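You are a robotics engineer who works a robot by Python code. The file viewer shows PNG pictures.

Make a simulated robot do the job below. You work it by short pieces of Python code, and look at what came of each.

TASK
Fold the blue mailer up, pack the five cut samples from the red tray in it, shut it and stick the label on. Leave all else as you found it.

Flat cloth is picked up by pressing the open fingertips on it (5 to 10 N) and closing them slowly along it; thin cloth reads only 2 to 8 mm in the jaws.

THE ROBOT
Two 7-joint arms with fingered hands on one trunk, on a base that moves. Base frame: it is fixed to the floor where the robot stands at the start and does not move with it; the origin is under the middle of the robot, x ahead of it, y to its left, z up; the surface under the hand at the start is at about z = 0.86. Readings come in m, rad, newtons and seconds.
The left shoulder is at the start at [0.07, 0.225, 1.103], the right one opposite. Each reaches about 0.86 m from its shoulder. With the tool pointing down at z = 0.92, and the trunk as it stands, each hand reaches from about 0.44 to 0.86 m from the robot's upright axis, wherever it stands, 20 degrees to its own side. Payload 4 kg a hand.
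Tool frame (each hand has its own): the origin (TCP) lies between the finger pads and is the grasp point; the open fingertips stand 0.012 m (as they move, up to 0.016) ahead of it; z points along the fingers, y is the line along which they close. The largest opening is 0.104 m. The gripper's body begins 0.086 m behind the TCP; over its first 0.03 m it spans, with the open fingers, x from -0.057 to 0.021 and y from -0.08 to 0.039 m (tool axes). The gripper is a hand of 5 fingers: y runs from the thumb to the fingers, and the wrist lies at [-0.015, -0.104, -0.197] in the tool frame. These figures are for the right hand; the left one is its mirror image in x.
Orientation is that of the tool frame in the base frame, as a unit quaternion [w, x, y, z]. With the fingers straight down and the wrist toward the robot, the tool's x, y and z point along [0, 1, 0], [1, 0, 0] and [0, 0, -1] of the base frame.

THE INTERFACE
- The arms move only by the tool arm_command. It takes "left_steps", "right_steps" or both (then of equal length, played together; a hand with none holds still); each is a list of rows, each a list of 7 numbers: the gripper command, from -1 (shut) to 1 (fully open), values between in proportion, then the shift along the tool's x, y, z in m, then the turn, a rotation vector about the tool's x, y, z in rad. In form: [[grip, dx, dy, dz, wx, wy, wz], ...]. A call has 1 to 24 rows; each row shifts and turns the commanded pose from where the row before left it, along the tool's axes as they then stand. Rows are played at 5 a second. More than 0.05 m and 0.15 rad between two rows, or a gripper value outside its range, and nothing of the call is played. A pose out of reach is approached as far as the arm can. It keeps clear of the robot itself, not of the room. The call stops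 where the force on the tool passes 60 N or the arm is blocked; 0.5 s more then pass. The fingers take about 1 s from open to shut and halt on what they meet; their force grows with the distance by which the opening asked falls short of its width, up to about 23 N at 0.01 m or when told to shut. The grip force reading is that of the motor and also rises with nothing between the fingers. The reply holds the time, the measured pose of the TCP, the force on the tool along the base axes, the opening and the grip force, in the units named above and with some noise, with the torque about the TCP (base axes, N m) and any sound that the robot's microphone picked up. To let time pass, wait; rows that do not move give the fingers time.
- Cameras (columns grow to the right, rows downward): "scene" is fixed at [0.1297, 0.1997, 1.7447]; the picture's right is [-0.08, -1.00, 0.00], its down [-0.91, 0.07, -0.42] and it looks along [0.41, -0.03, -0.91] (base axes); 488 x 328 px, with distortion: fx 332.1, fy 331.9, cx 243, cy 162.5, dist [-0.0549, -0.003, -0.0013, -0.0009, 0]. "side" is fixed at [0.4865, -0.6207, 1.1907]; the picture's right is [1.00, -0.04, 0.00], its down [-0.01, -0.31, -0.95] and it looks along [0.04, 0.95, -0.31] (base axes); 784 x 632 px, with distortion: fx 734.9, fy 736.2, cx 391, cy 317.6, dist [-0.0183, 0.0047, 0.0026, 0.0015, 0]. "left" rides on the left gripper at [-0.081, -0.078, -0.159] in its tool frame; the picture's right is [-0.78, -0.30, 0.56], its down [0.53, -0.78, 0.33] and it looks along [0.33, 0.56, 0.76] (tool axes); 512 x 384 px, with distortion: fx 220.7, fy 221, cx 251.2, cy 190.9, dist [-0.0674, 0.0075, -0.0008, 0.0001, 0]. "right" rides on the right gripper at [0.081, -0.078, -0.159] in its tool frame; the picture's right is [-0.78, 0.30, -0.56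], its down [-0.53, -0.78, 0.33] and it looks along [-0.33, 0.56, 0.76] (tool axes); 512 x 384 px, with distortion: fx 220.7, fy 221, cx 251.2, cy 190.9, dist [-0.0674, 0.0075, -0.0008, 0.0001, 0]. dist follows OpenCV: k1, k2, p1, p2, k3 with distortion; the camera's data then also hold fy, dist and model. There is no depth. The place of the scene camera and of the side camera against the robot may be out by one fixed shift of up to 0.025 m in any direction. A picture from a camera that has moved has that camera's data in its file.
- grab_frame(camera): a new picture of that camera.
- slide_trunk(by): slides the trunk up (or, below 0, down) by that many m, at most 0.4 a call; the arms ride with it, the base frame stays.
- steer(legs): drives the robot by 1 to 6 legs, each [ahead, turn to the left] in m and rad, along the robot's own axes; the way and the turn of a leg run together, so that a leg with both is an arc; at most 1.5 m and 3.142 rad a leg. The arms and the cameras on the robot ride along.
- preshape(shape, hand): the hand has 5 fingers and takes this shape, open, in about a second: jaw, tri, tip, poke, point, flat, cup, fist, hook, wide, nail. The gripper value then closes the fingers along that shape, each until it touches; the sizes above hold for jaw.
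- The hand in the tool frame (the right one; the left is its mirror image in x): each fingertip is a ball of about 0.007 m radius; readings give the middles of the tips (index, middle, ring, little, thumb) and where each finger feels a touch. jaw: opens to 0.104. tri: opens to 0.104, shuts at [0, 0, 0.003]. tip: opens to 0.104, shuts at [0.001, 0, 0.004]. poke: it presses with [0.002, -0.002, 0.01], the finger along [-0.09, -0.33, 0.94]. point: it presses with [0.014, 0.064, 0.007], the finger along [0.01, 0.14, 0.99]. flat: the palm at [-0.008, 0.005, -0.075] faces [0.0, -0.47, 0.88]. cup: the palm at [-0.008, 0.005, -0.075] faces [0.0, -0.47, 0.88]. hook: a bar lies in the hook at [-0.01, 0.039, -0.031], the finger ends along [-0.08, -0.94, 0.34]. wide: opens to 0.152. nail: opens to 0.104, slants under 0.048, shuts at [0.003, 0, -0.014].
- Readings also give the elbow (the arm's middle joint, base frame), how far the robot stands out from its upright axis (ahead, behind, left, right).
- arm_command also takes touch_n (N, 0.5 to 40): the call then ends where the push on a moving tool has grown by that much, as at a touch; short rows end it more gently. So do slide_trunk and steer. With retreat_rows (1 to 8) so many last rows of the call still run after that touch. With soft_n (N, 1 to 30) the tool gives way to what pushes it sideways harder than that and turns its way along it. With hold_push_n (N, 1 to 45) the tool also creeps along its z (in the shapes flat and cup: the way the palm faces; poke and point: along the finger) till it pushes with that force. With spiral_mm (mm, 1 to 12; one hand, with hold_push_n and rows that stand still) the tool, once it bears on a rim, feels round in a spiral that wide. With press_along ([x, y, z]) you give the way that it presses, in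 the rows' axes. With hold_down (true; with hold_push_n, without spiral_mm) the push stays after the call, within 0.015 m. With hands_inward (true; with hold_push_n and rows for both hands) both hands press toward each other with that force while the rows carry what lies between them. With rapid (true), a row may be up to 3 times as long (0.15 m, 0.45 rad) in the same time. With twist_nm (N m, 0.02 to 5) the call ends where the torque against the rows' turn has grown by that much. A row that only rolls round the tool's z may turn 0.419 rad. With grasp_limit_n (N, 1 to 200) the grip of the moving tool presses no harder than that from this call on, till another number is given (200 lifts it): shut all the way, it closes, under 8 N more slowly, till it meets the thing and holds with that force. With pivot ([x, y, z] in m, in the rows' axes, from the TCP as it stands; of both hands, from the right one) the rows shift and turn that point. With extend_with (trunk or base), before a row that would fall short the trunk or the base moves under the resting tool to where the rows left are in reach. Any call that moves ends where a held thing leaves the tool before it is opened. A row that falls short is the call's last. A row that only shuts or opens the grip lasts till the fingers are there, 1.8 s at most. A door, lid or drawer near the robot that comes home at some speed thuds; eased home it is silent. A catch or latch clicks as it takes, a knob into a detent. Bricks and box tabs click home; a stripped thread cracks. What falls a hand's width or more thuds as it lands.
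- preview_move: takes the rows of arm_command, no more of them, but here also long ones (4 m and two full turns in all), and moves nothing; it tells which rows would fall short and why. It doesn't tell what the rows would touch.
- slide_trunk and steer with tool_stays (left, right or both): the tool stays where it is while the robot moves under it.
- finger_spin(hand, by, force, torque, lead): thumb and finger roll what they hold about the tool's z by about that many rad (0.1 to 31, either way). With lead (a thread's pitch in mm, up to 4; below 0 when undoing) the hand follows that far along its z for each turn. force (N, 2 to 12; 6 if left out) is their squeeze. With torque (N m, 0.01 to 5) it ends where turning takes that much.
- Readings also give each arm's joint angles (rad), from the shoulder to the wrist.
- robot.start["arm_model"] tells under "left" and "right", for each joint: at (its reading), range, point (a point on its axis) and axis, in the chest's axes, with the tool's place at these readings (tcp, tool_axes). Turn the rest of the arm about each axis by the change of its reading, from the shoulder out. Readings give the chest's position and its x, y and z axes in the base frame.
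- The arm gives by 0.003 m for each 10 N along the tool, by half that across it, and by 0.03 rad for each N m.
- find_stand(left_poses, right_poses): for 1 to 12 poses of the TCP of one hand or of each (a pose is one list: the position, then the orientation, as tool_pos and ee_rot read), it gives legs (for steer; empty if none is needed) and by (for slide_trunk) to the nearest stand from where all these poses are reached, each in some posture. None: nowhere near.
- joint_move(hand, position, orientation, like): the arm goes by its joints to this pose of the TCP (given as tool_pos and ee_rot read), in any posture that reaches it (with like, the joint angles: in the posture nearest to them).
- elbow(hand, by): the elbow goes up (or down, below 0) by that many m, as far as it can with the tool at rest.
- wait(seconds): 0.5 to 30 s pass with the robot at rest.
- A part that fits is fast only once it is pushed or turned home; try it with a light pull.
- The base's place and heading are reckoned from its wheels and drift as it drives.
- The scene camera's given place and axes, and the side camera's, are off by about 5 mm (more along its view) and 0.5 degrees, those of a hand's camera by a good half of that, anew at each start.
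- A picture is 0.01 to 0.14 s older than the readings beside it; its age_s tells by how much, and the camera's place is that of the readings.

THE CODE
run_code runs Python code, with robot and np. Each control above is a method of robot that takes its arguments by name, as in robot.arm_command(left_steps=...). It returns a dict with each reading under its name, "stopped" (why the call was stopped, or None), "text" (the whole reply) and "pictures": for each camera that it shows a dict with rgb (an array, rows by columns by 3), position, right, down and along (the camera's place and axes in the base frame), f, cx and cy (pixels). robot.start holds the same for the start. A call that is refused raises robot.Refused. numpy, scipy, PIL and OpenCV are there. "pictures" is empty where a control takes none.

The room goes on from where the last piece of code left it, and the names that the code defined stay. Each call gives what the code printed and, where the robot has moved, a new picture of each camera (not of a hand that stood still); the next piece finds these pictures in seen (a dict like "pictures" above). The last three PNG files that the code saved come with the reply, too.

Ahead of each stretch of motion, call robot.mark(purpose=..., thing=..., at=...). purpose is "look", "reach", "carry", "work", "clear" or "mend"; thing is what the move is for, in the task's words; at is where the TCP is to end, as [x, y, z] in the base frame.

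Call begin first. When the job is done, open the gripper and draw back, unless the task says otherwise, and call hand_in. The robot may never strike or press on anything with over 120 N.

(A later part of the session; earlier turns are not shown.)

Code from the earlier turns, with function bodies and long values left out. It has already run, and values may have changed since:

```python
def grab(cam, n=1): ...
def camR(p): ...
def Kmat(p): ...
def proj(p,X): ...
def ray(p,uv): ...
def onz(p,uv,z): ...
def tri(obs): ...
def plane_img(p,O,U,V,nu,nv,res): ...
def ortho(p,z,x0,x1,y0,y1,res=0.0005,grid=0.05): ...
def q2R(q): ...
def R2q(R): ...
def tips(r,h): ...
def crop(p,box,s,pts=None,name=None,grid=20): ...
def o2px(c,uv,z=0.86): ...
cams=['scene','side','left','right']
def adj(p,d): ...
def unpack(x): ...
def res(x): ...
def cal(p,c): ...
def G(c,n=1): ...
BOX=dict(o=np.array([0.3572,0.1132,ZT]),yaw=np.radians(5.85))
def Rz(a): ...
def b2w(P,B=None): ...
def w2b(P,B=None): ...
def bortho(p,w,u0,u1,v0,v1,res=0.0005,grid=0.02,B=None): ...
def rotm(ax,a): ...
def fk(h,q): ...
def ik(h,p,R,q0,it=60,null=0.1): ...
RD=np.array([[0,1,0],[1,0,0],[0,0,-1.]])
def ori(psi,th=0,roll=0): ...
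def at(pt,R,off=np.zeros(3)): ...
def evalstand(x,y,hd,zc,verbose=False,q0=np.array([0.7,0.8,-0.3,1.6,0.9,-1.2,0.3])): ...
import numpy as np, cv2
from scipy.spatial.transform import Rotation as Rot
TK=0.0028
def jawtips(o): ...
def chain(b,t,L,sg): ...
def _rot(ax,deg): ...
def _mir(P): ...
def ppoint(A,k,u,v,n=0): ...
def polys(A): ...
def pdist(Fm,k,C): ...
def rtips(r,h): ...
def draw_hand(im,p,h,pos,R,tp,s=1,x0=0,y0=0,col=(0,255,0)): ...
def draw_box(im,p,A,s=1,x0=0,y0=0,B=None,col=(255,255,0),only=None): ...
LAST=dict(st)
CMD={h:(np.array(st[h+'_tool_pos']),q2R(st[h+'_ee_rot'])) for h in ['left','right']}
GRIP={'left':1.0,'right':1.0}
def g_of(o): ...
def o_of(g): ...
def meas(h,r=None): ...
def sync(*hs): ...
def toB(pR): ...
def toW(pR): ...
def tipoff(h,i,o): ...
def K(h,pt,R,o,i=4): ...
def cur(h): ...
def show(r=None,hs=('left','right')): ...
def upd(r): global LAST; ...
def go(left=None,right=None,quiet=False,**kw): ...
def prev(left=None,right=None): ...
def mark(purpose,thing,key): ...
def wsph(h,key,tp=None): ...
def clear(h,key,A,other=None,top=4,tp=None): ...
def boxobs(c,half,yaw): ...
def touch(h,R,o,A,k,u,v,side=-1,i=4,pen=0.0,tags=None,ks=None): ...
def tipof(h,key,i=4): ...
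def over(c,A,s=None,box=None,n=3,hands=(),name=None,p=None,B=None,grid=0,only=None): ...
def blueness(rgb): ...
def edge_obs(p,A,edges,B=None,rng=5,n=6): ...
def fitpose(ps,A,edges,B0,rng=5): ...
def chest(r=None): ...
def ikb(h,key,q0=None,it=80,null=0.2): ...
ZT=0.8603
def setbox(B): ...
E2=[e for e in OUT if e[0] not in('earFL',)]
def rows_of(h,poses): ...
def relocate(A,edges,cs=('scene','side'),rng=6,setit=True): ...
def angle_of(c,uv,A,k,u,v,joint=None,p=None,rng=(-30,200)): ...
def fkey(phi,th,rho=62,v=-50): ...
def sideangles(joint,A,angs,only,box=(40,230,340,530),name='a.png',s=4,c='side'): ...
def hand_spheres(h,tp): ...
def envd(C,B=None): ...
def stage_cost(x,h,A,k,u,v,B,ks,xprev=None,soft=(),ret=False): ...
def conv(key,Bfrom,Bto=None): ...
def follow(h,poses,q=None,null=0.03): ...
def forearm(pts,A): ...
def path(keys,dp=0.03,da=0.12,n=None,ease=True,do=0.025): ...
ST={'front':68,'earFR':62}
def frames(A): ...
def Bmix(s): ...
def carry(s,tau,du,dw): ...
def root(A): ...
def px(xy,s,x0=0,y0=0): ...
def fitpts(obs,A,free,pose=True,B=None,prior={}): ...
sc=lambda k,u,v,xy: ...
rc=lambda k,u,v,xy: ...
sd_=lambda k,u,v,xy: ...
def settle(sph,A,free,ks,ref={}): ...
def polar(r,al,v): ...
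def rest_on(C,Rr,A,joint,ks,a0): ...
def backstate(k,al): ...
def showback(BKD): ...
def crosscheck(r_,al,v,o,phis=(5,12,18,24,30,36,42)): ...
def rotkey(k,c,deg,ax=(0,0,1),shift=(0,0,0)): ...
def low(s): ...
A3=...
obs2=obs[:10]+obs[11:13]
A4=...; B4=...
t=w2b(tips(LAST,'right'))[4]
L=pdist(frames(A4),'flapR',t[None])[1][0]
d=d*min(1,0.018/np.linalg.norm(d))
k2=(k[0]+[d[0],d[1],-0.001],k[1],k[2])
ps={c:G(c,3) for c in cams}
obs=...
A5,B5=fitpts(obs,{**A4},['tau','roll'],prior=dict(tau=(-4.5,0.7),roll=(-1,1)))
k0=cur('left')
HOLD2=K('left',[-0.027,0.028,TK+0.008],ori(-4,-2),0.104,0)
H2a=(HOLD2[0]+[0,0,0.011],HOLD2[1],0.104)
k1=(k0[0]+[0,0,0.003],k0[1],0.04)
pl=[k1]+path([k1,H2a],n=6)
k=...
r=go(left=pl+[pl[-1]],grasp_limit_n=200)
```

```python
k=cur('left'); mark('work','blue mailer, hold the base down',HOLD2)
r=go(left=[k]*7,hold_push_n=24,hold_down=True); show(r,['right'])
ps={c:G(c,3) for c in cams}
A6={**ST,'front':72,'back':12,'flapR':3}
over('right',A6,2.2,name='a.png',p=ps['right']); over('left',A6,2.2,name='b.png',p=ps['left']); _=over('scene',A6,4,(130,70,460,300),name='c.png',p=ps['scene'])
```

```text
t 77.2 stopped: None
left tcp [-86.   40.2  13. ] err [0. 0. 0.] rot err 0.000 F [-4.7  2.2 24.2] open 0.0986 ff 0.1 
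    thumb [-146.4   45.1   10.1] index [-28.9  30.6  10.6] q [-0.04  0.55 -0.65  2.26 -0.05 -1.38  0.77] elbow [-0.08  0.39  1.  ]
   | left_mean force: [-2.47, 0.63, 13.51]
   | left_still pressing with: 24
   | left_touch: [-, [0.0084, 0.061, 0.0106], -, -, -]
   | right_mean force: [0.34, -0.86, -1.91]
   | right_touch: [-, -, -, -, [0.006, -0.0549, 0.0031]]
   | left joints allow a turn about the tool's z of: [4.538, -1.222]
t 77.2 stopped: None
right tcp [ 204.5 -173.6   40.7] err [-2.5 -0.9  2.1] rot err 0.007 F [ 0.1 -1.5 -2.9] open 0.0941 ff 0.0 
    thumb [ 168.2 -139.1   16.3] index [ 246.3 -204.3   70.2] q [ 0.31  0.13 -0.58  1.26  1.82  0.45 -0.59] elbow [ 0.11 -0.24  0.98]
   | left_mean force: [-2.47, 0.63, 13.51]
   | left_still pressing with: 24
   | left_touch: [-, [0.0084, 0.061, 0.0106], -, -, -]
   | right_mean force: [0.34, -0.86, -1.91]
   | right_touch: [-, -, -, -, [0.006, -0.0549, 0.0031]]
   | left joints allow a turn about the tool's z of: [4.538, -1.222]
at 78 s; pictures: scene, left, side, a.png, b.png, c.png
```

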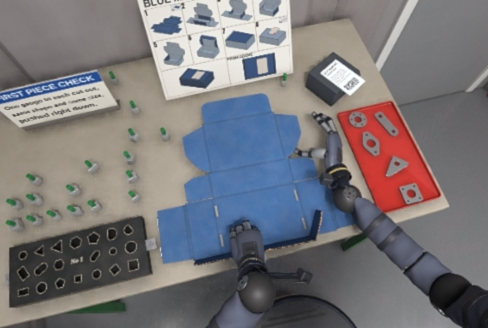

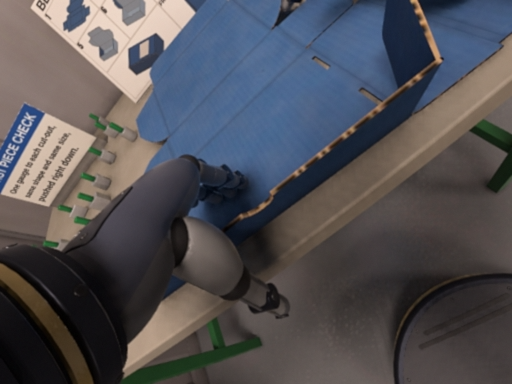

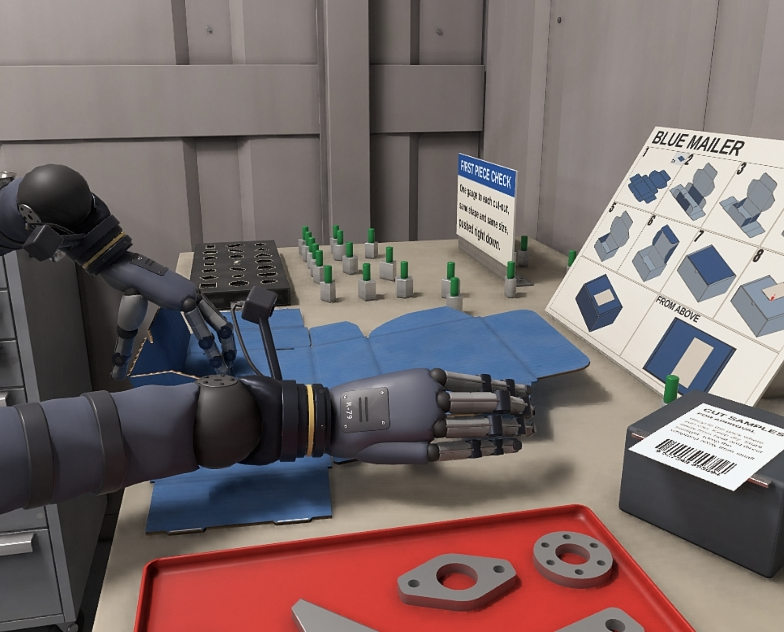

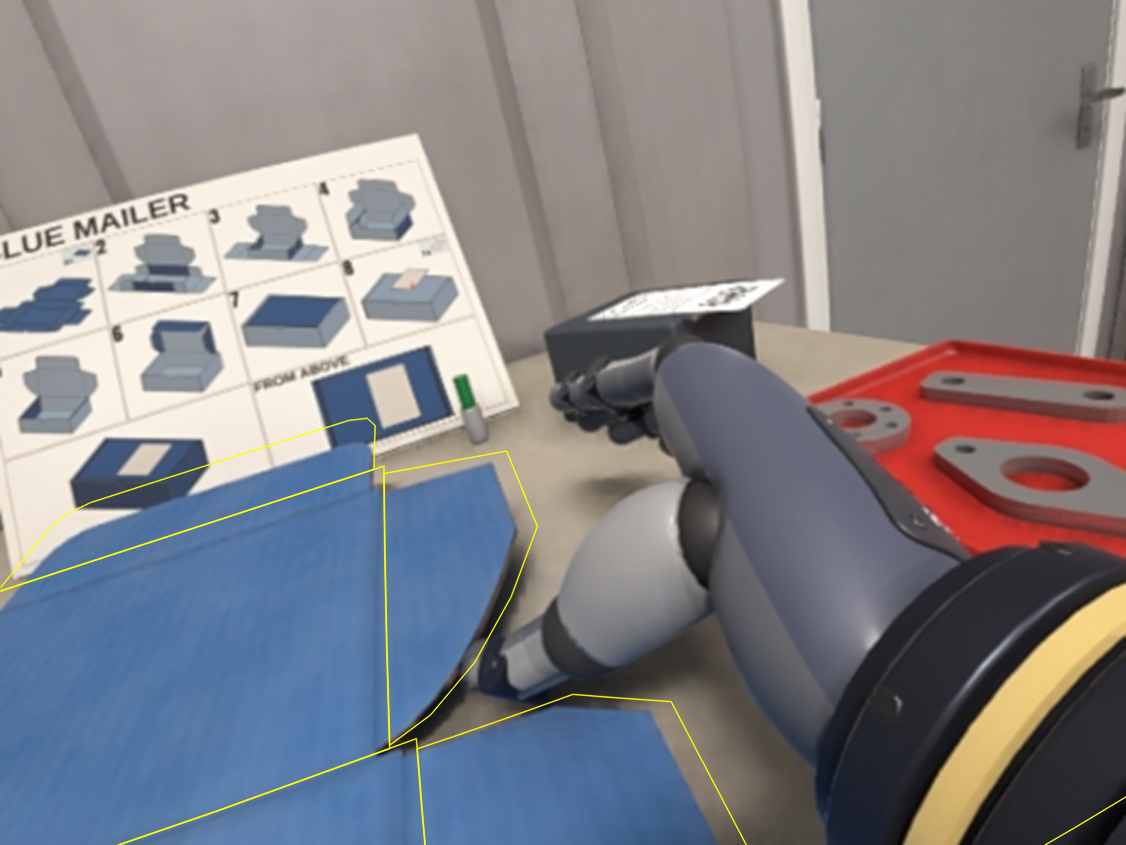

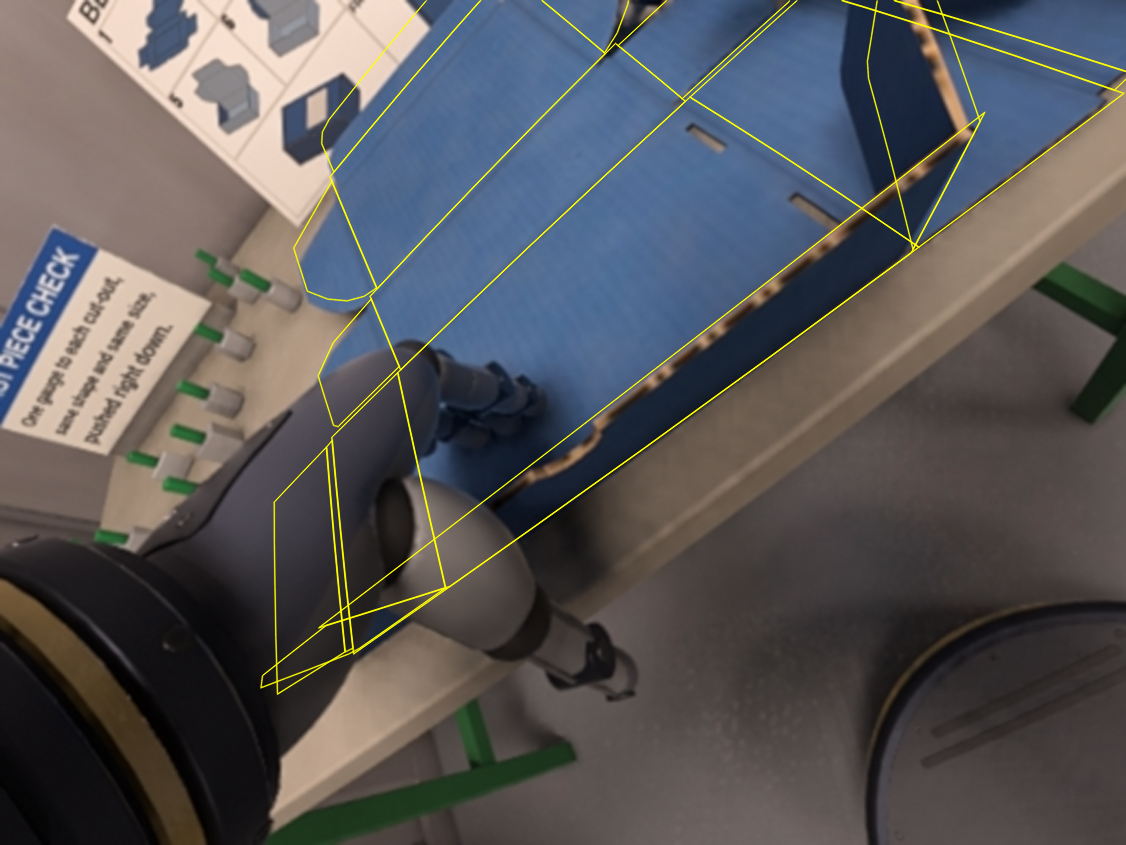

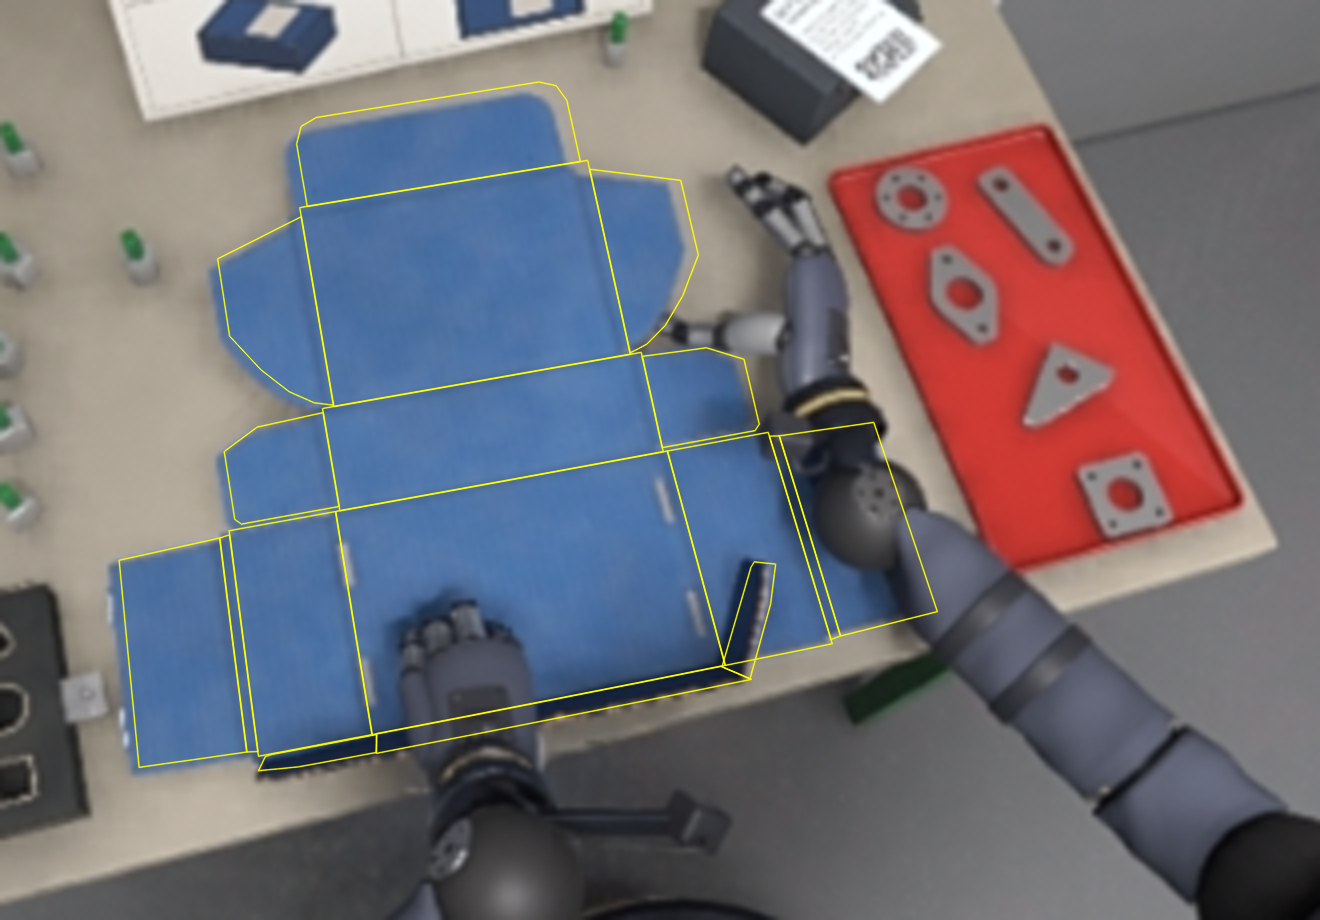

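```python
lc=lambda k,u,v,xy:(ps['left'],k,u,v,px(xy,2.2))
obs=[sc('inL',70,268.5,(113,563)),sc('inL',-70,268.5,(133,772)),sc('flapL',271,171,(210,272)),sc('flapR',271,-171,(668,183)),sc('flapR',213,-171,(685,251)),sc('earBL',132,187,(218,457)),
 sc('base',40.5,111.5,(347,565)),sc('base',40.5,-111.5,(665,500)),sc('base',-40.5,-111.5,(697,613)),lc('base',40.5,-111.5,(706,137)),
 (ps['side'],'inR',-70,-268.5,np.array([146,531.5])),(ps['side'],'inR',70,-268.5,np.array([331,515.5])),(ps['side'],'inL',70,268.5,np.array([300,309]))]
A6,B6=fitpts(obs,A6,['back','lid'],prior=dict(lid=(0,1)))
setbox(B6)
t=w2b(tips(LAST,'right'))[4]; print(t,pdist(frames(A6),'flapR',t[None])[1][0]); k0=cur('right'); tc=tipof('right',k0); print('cmd tip',tc)
r0=np.hypot(tc[0]-0.077,tc[2]-TK/2); a0=np.degrees(np.arctan2(tc[2]-TK/2,tc[0]-0.077)); print(r0,a0)
def eul(R):
    M=R@RD.T; e=Rot.from_matrix(M).as_euler('ZXY',degrees=True); return np.round([e[0],-e[2],e[1]],1)
print(eul(k0[1]),eul(ori(5,45,52)))
e0=eul(k0[1])
LK=[K('right',polar(r0+dr,a0+da,tc[1]+dv),ori(e0[0]+p_,45,e0[2]+ro),0.104) for da,dr,dv,p_,ro in [(3,.0012,.0012,0,1.5),(12,.0018,.002,2,6),(25,.0015,.003,5,12),(38,.001,.004,9,17),(50,.0005,.005,13,20)]]
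for k,da in zip(LK,[3,12,25,38,50]):
    A={**A6,'back':A6['back']+da}; (q,e,pts),=follow('right',[k]); print(da,clear('right',k,A,None,5),forearm(pts,A))
```

```text
{'back': 8.7, 'lid': -0.0} o [0.3478 0.1481 0.8603] yaw 6.83 res [-0.6  0.6  0.   0.1 -0.5 -1.2 -0.7  0.2 -0.1  1.2 -0.6 -0.3 -0.4 -0.7 -0.6 -0.2 -0.7 -0.4 -0.1 -0.2  0.3  1.5 -0.7  0.8 -0.1  2.7 -0. ]
[ 0.1655 -0.1461  0.0163] [ 0.1668 -0.1461  0.0008]
cmd tip [ 0.1665 -0.1431  0.012 ]
0.0901299442749242 6.75407188863372
[-4.6 45.  52. ] [ 5. 45. 52.]
3 flapR/thumb3 -3 table/thumb3 8 earBR/thumb2 10 earBR/thumb3 10 flapR/thumb2 13 (np.float64(0.024682837192591643), 'inR')
12 flapR/thumb3 -3 flapR/thumb2 12 earBR/thumb2 12 earBR/thumb3 13 back/thumb3 22 (np.float64(0.031041281168879574), 'inR')
25 flapR/thumb3 -4 flapR/thumb2 10 earBR/thumb3 14 earBR/thumb2 15 back/thumb3 21 (np.float64(0.03898524147840728), 'inR')
38 flapR/thumb3 -4 flapR/thumb2 8 earBR/thumb3 13 earBR/thumb2 16 back/thumb3 20 (np.float64(0.045696599521311075), 'inR')
50 flapR/thumb3 -4 flapR/thumb2 6 earBR/thumb3 12 earBR/thumb2 18 back/thumb3 19 (np.float64(0.04912969225293002), 'obst')
at 78 s; pictures: none, as the robot has not moved
```

```python
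pr=path([k0]+LK[:3],0.007,0.05); print(len(pr))
mark('work','blue mailer, fold the back wall',pr[-1])
r=go(right=pr+[pr[-1]]*3)
ps={c:G(c,3) for c in cams}
A7={**A6,'back':34,'flapR':3}
over('right',A7,2.2,name='a.png',p=ps['right']); over('side',A7,1.6,name='b.png',p=ps['side']); _=over('scene',A7,4,(130,70,460,300),name='c.png',p=ps['scene'])
```

```text
6
t 81.0 stopped: None
right tcp [ 194.7 -177.4   71.2] err [-0.8  1.1  2.7] rot err 0.003 F [-0.  -0.1  0.3] open 0.1039 ff 0.1 
    thumb [ 154.3 -138.5   52. ] index [ 238.8 -210.4   94. ] q [ 0.32  0.22 -0.6   1.35  1.91  0.36 -0.42] elbow [ 0.1  -0.27  0.98]
   | left_mean force: [-3.7, 1.93, 23.24]
   | left_still pressing with: 24
   | left_touch: [-, [0.0072, 0.0622, 0.0103], -, -, -]
   | right_mean force: [0.04, -0.18, -0.01]
   | right joints allow a turn about the tool's z of: [0.698, 0.0]
at 81 s; pictures: scene, right, side, a.png, b.png, c.png
```

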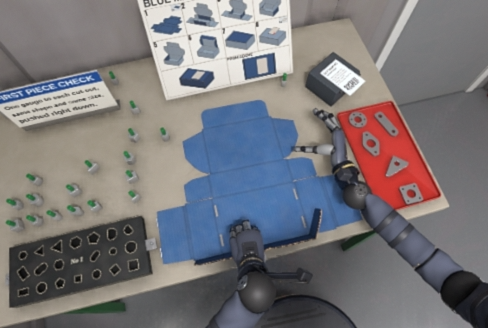

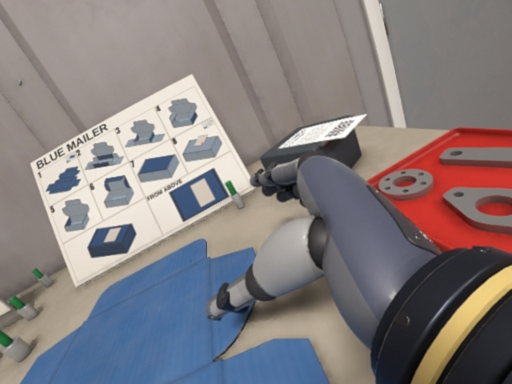

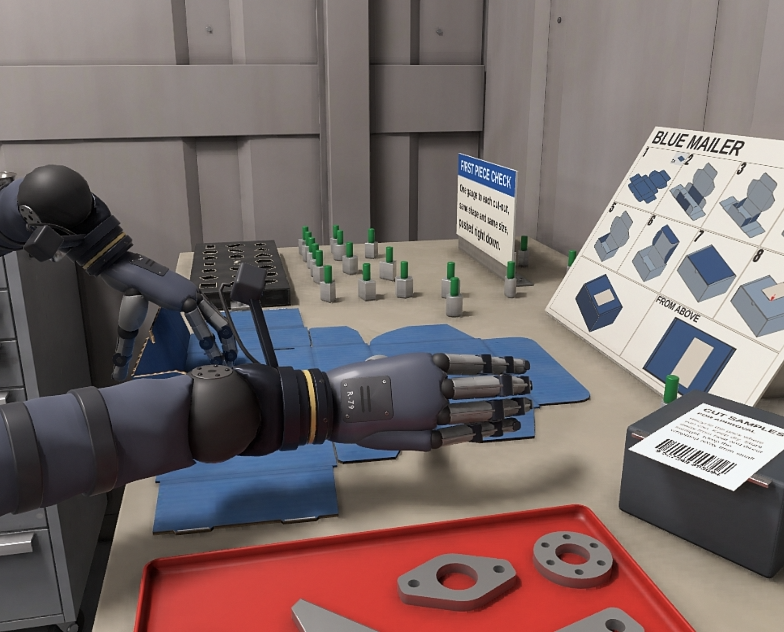

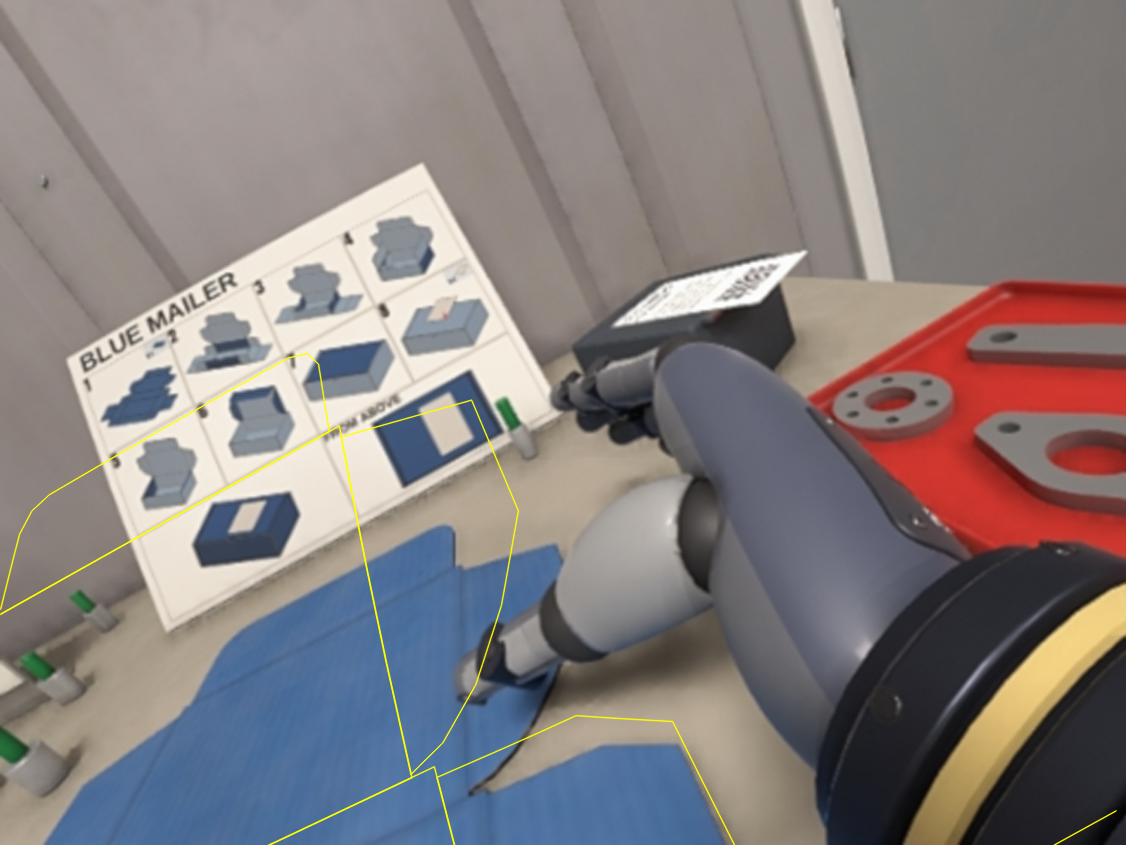

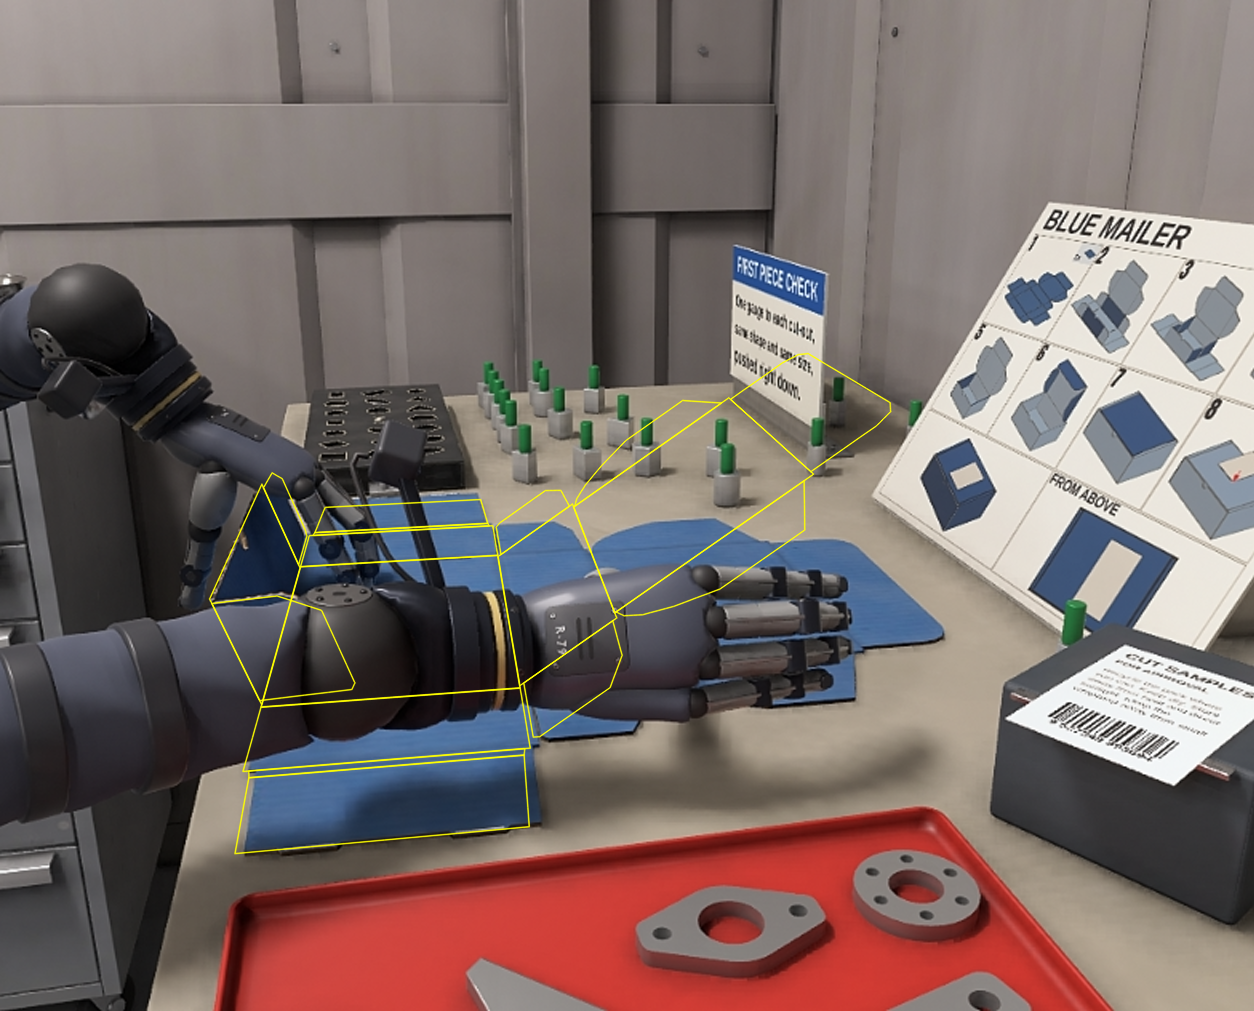

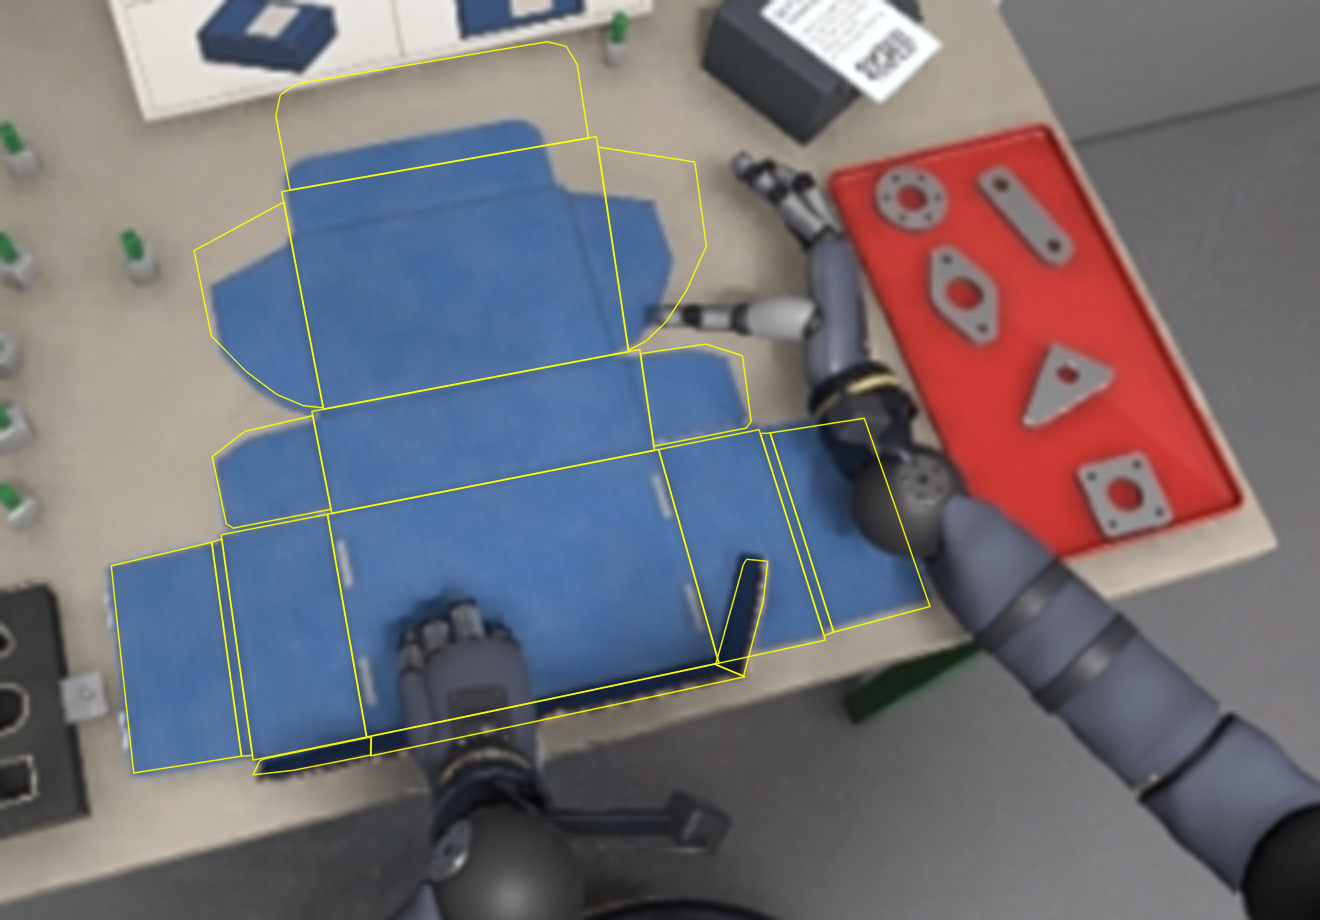

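```python
relocate({},[e for e in E2 if e[0] in('tuck','flapL','earBL','inL','flapR')])
Bnow=dict(o=BOX['o'].copy(),yaw=BOX['yaw'])
ST={'front':70,'earFR':62}
def reachd(h,key,dz=0):
    c,Rc=chest(); W=b2w(key[0]+key[1]@np.array([-0.015 if h=='right' else 0.015,-0.104,-0.197])); return np.linalg.norm(W-(c+[0,0,dz]+Rc@[0.07,-0.225 if h=='right' else 0.225,0]))
AT={**ST,'tau':23.5,'dw':0.15,'du':0.026,'back':3,'lid':3}
print(ppoint(AT,'flapR',225,-171),ppoint(AT,'tuck',366,0),ppoint(AT,'inR',70,-268))
for yaw in (1,4,7):
    setbox(dict(o=np.array([0.346,0.14,ZT]),yaw=np.radians(yaw))); L=[]
    for ut in (0.222,0.235):
      for ps_ in (24,32,40,48):
        for th in (38,44,50):
            for ro in (48,56,64):
                k=K('right',[ut,-0.150,0.0125],ori(ps_,th,ro),0.104); C,Rr,T=wsph('right',k); m=~np.char.startswith(T,'thumb')
                cr=min(min((pdist(frames({'back':ph}),kk,C[m])[0]-Rr[m]).min() for kk in ['flapR','tuck']) for ph in (4,8,12,16,22))
                Fm=frames(AT); sw=min((pdist(Fm,kk,C[m])[0]-Rr[m]).min() for kk in ['inR','earBR'])
                env=min(float((x-Rr)[m].min()) for x in envd(C)); ax=k[1]@[0,-0.31,0.95]
                L.append((min(cr,sw,env-0.004),ut,(ps_,th,ro),round(cr*1e3),round(sw*1e3),round(env*1e3),round(reachd('right',k),3),round(np.degrees(np.arcsin(-ax[2]))),round(np.degrees(np.arctan2(ax[1],ax[0])))))
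    L=[l for l in L if l[6]<0.632 and l[7]<=37]; L.sort(key=lambda t:-t[0])
    for l in L[:5]: print(yaw,l[1:])
setbox(Bnow)
```

```text
box moved [1.6 0.9 0. ] deg 0.77 n 119 sd 0.48 -> o [0.3493 0.1492 0.8603] yaw 7.6
[ 0.2301 -0.171   0.0419] [ 0.3646  0.     -0.0005] [ 0.0838 -0.268   0.0928]
1 (0.222, (32, 44, 48), 39, 22, 16, np.float64(0.61), 37, 89)
1 (0.222, (40, 44, 48), 29, 46, 16, np.float64(0.63), 37, 97)
1 (0.235, (32, 44, 48), 44, 30, 16, np.float64(0.621), 37, 89)
1 (0.235, (24, 44, 48), 48, 5, 14, np.float64(0.603), 37, 81)
1 (0.222, (24, 38, 56), 47, 22, 8, np.float64(0.611), 32, 90)
4 (0.222, (32, 44, 48), 39, 22, 16, np.float64(0.624), 37, 89)
4 (0.222, (24, 38, 56), 47, 22, 10, np.float64(0.625), 32, 90)
4 (0.235, (24, 44, 48), 48, 5, 16, np.float64(0.617), 37, 81)
4 (0.222, (32, 50, 48), 39, 12, 4, np.float64(0.618), 35, 82)
4 (0.235, (32, 50, 48), 47, 19, 4, np.float64(0.629), 35, 82)
7 (0.235, (24, 44, 48), 48, 5, 16, np.float64(0.63), 37, 81)
7 (0.222, (32, 50, 48), 39, 12, 4, np.float64(0.631), 35, 82)
7 (0.222, (24, 44, 56), 46, 10, 2, np.float64(0.63), 30, 84)
7 (0.222, (24, 44, 48), 40, -3, 16, np.float64(0.619), 37, 81)
7 (0.235, (24, 50, 48), 47, -4, 4, np.float64(0.625), 35, 74)
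at 81 s; pictures: none, as the robot has not moved
```

```python
BN=dict(o=np.array([0.347,0.139,ZT]),yaw=np.radians(4.5))
RI=ori(28,41,54)
W3=conv(K('right',[0.178,-0.205,0.03],ori(31,42,52),0.104),BN)
pr=path([cur('right'),K('right',[0.16,-0.18,0.048],ori(14,44,58),0.104),W3],0.02,0.1)
print([clear('right',k,ST,None,2) for k in pr[1::2]], reachd('right',W3))
Bs=dict(BOX); setbox(BN); print('vs tilted',clear('right',conv(W3,Bnow),AT,None,4)); setbox(Bnow)
pm,Rm=toB(meas('left')); CMD['left']=toW((pm+[0.002,0,-0.009],Rm)); k0=cur('left')
PV=0.024; Rp=ori(1,17); pin=ppoint(ST,'front',-77-43,PV*1e3)
PIN0=K('left',pin,Rp,0.04,None)
pl=path([k0,(k0[0]+[0,0,0.022],k0[1],0.104),PIN0],n=len(pr))
print([clear('left',k,ST,None,1) for k in pl[2:]])
prev(pl,pr)
mark('mend','blue mailer, front wall',PIN0)
r=go(pl,pr)
_=over('left',ST,2.2,name='a.png',hands=['left'])
```

```text
['tray/wrist 35 earBR/thumb3 39', 'tray/wrist 35 table/thumb3 38', 'disp/little2 23 table/thumb3 25'] 0.5884582383224698
vs tilted disp/little2 19 table/thumb3 21 label/little1 27 tray/flange 29
['base/middle3 26', 'front/thumb2 28', 'front/thumb3 27', 'front/thumb3 22', 'front/middle3 18']
every row is in reach
left fingertips at the last pose, as now bent (base frame): [[0.311, 0.163, 0.908], [0.309, 0.18, 0.908], [0.307, 0.197, 0.912], [0.298, 0.211, 0.93], [0.196, 0.152, 0.882]]
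right fingertips at the last pose, as now bent (base frame): [[0.646, -0.047, 0.944], [0.652, -0.054, 0.93], [0.658, -0.066, 0.919], [0.656, -0.09, 0.914], [0.54, -0.051, 0.891]]
t 83.6 stopped: None
left tcp [-93.6  23.8  37.6] err [-1.9 -0.2 -4.2] rot err 0.072 F [ 0.1  0.4 -0.3] open 0.0412 ff 0.0 
    thumb [-120.3   23.6   28.1] index [-66.1  17.9  39.8] q [-0.16  0.49 -0.72  2.34 -0.43 -1.34  0.92] elbow [-0.11  0.37  0.99]
right tcp [ 216.2 -231.2   55.7] err [0.4 1.6 0.5] rot err 0.001 F [-0.6 -0.6  0. ] open 0.1039 ff 0.1 
    thumb [ 163.4 -222.    30.2] index [ 268.9 -232.8   83.4] q [ 0.5   0.22 -0.24  0.96  1.89 -0.6  -0.74] elbow [ 0.17 -0.27  1.01]
   | left joints allow a turn about the tool's z of: [5.585, -1.222]
   | right joints allow a turn about the tool's z of: [0.175, -0.524]
at 84 s; pictures: scene, right, left, side, a.png
```

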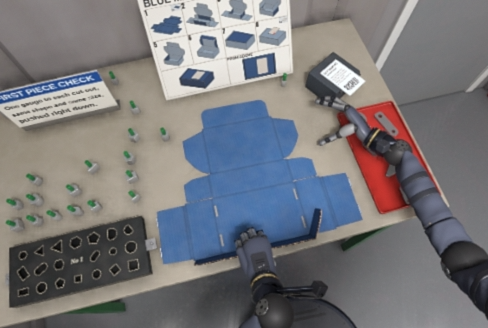

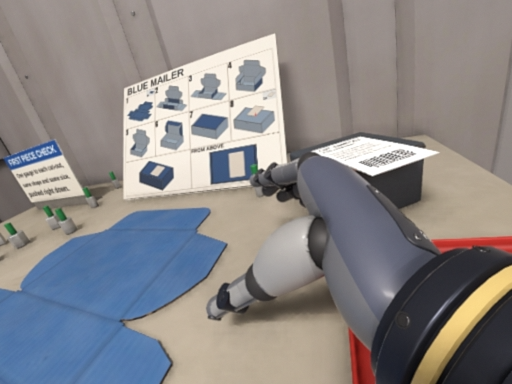

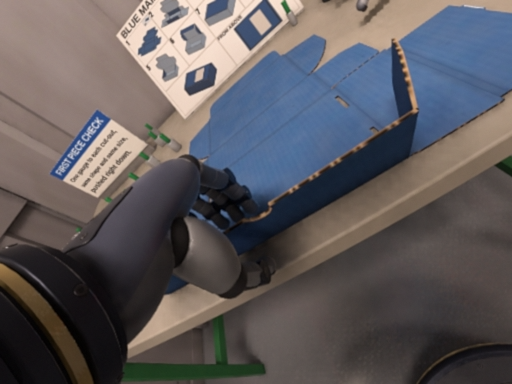

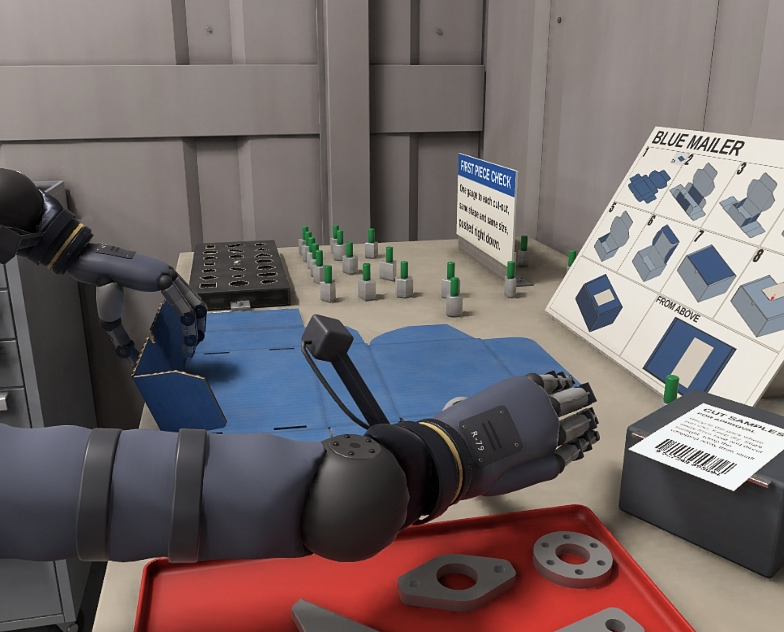

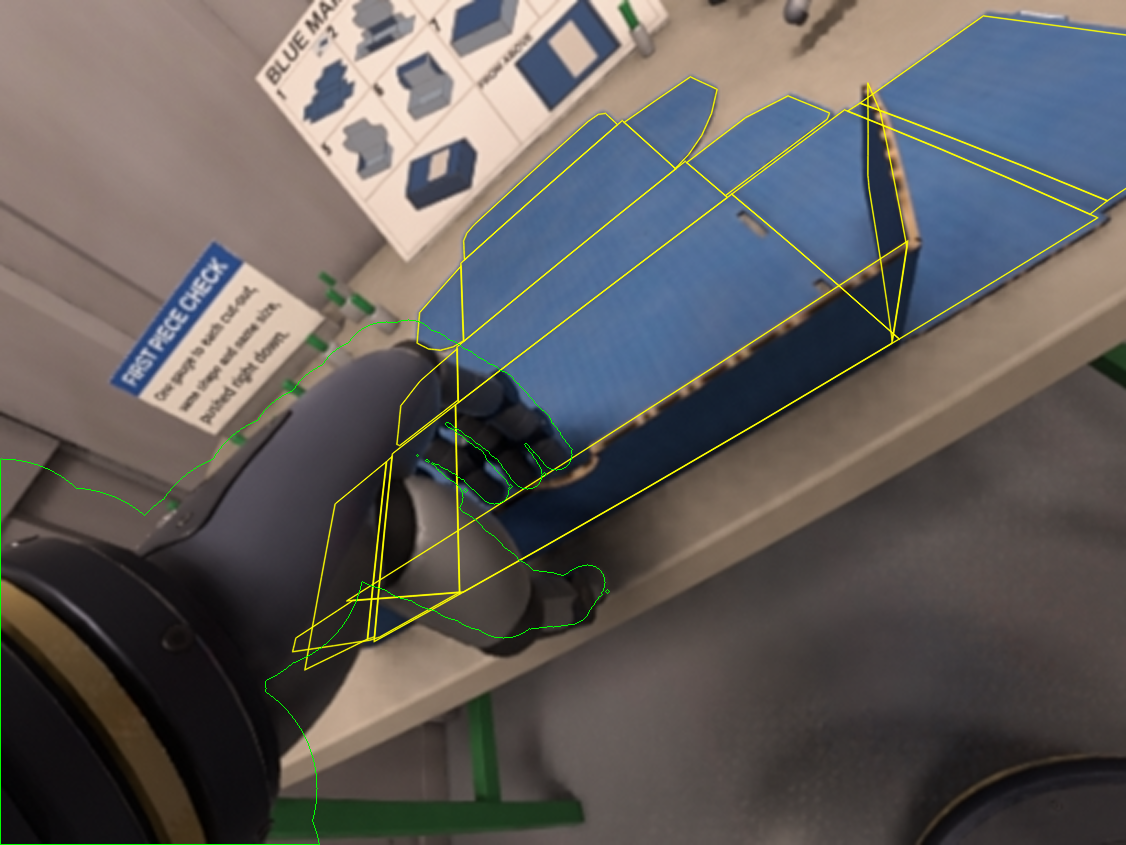

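```python
def go(left=None,right=None,quiet=False,**kw):
    PL={'left':left,'right':right}; n=max(len(v) for v in PL.values() if v)
    for h in PL:
        if PL[h]: PL[h]=list(PL[h])+[PL[h][-1]]*(n-len(PL[h]))
    for i in range(0,n,24):
        a={h+'_steps':rows_of(h,PL[h][i:i+24]) for h in PL if PL[h]}
        r=upd(robot.arm_command(**a,**kw))
        for h in PL:
            if PL[h]:
                e=PL[h][i:i+24][-1]; CMD[h]=toW(e[:2]); GRIP[h]=g_of(e[2])
                if r['stopped'] or 'soft_n' in kw: sync(h)
                elif 'hold_push_n' in kw: CMD[h]=(meas(h)[0]-0.00048*np.array(r[h+'_contact_force']),CMD[h][1])
        if r['stopped']: break
    if not quiet: show(r,[h for h in PL if PL[h]])
    return r
sync('left')
PIN=K('left',pin+[-0.002,0,0],ori(1,17),0.0,None)
mark('mend','blue mailer, front wall',PIN)
r=go(left=[(PIN[0],PIN[1],0.018),PIN,PIN,PIN])
Bc=dict(o=BOX['o'].copy(),yaw=BOX['yaw']); PINB=cur('left')
def carry(s,tau,du,dw,extra=0):
    R0,t0=root(dict(tau=tau,du=du,dw=dw)); k=conv((R0@PINB[0]+t0,R0@PINB[1],0.0),Bmix(s)); return rotkey(k,k[0],extra)
ks=[cur('left'),carry(0.05,2,0.002,0.015),carry(0.5,6,0.007,0.055,-2),carry(0.95,11,0.016,0.105,-4),carry(1,15,0.026,0.15,-4)]
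pl=path(ks,0.02,0.06); print(len(pl)); prev(left=pl)
mark('mend','blue mailer, tilt it by the front wall',pl[-1])
r=go(left=pl+[pl[-1]]*2)
setbox(BN)
ps={c:G(c,3) for c in cams}
over('right',AT,2.2,name='a.png',p=ps['right']); _=over('scene',AT,4,(130,70,460,300),name='c.png',p=ps['scene'])
```

```text
t 86.4 stopped: None
left tcp [-92.9  23.7  42.1] err [ 0.8 -0.3  0.3] rot err 0.009 F [ 0.9 -0.6  0.4] open 0.0001 ff 23.0 
    thumb [-99.4  21.8  37.5] index [-88.1  18.1  38.9] q [-0.2   0.51 -0.74  2.34 -0.53 -1.26  0.97] elbow [-0.12  0.37  1.  ]
   | left_mean force: [0.02, -0.22, -0.22]
   | left_touch: [[-0.007, -0.0005, 0.005], [0.0114, -0.0004, 0.0039], [0.0269, -0.0012, -0.0001], [0.0419, -0.0029, -0.0122], [-0.0009, -0.0026, 0.0009]]
   | right_mean force: [0.0, 0.1, -0.08]
   | left joints allow a turn about the tool's z of: [5.585, -1.047]
9
every row is in reach
left fingertips at the last pose, as now bent (base frame): [[0.292, 0.153, 1.051], [0.292, 0.17, 1.052], [0.291, 0.186, 1.056], [0.288, 0.201, 1.068], [0.28, 0.157, 1.052]]
t 89.1 stopped: None
left tcp [-59.2  17.7 194.9] err [-0.4  0.5  0.1] rot err 0.004 F [-0.7  0.1 -0.1] open 0.0001 ff 22.9 
    thumb [-66.3  16.7 193.2] index [-53.4  10.7 190.7] q [ 0.61  0.55 -0.74  2.48  0.4  -1.97  0.96] elbow [0.1  0.4  1.06]
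   | left_mean force: [0.16, -0.1, -0.84]
   | left_touch: [[-0.006, 0.0019, 0.0035], [0.0117, 0.0001, 0.0027], [0.0272, -0.0023, -0.0012], [0.0423, -0.0034, -0.0127], [-0.0005, -0.0022, 0.0033]]
   | right_mean force: [0.24, 0.21, -0.18]
   | left joints allow a turn about the tool's z of: [4.538, -0.175]
at 89 s; pictures: scene, left, side, a.png, c.png
```

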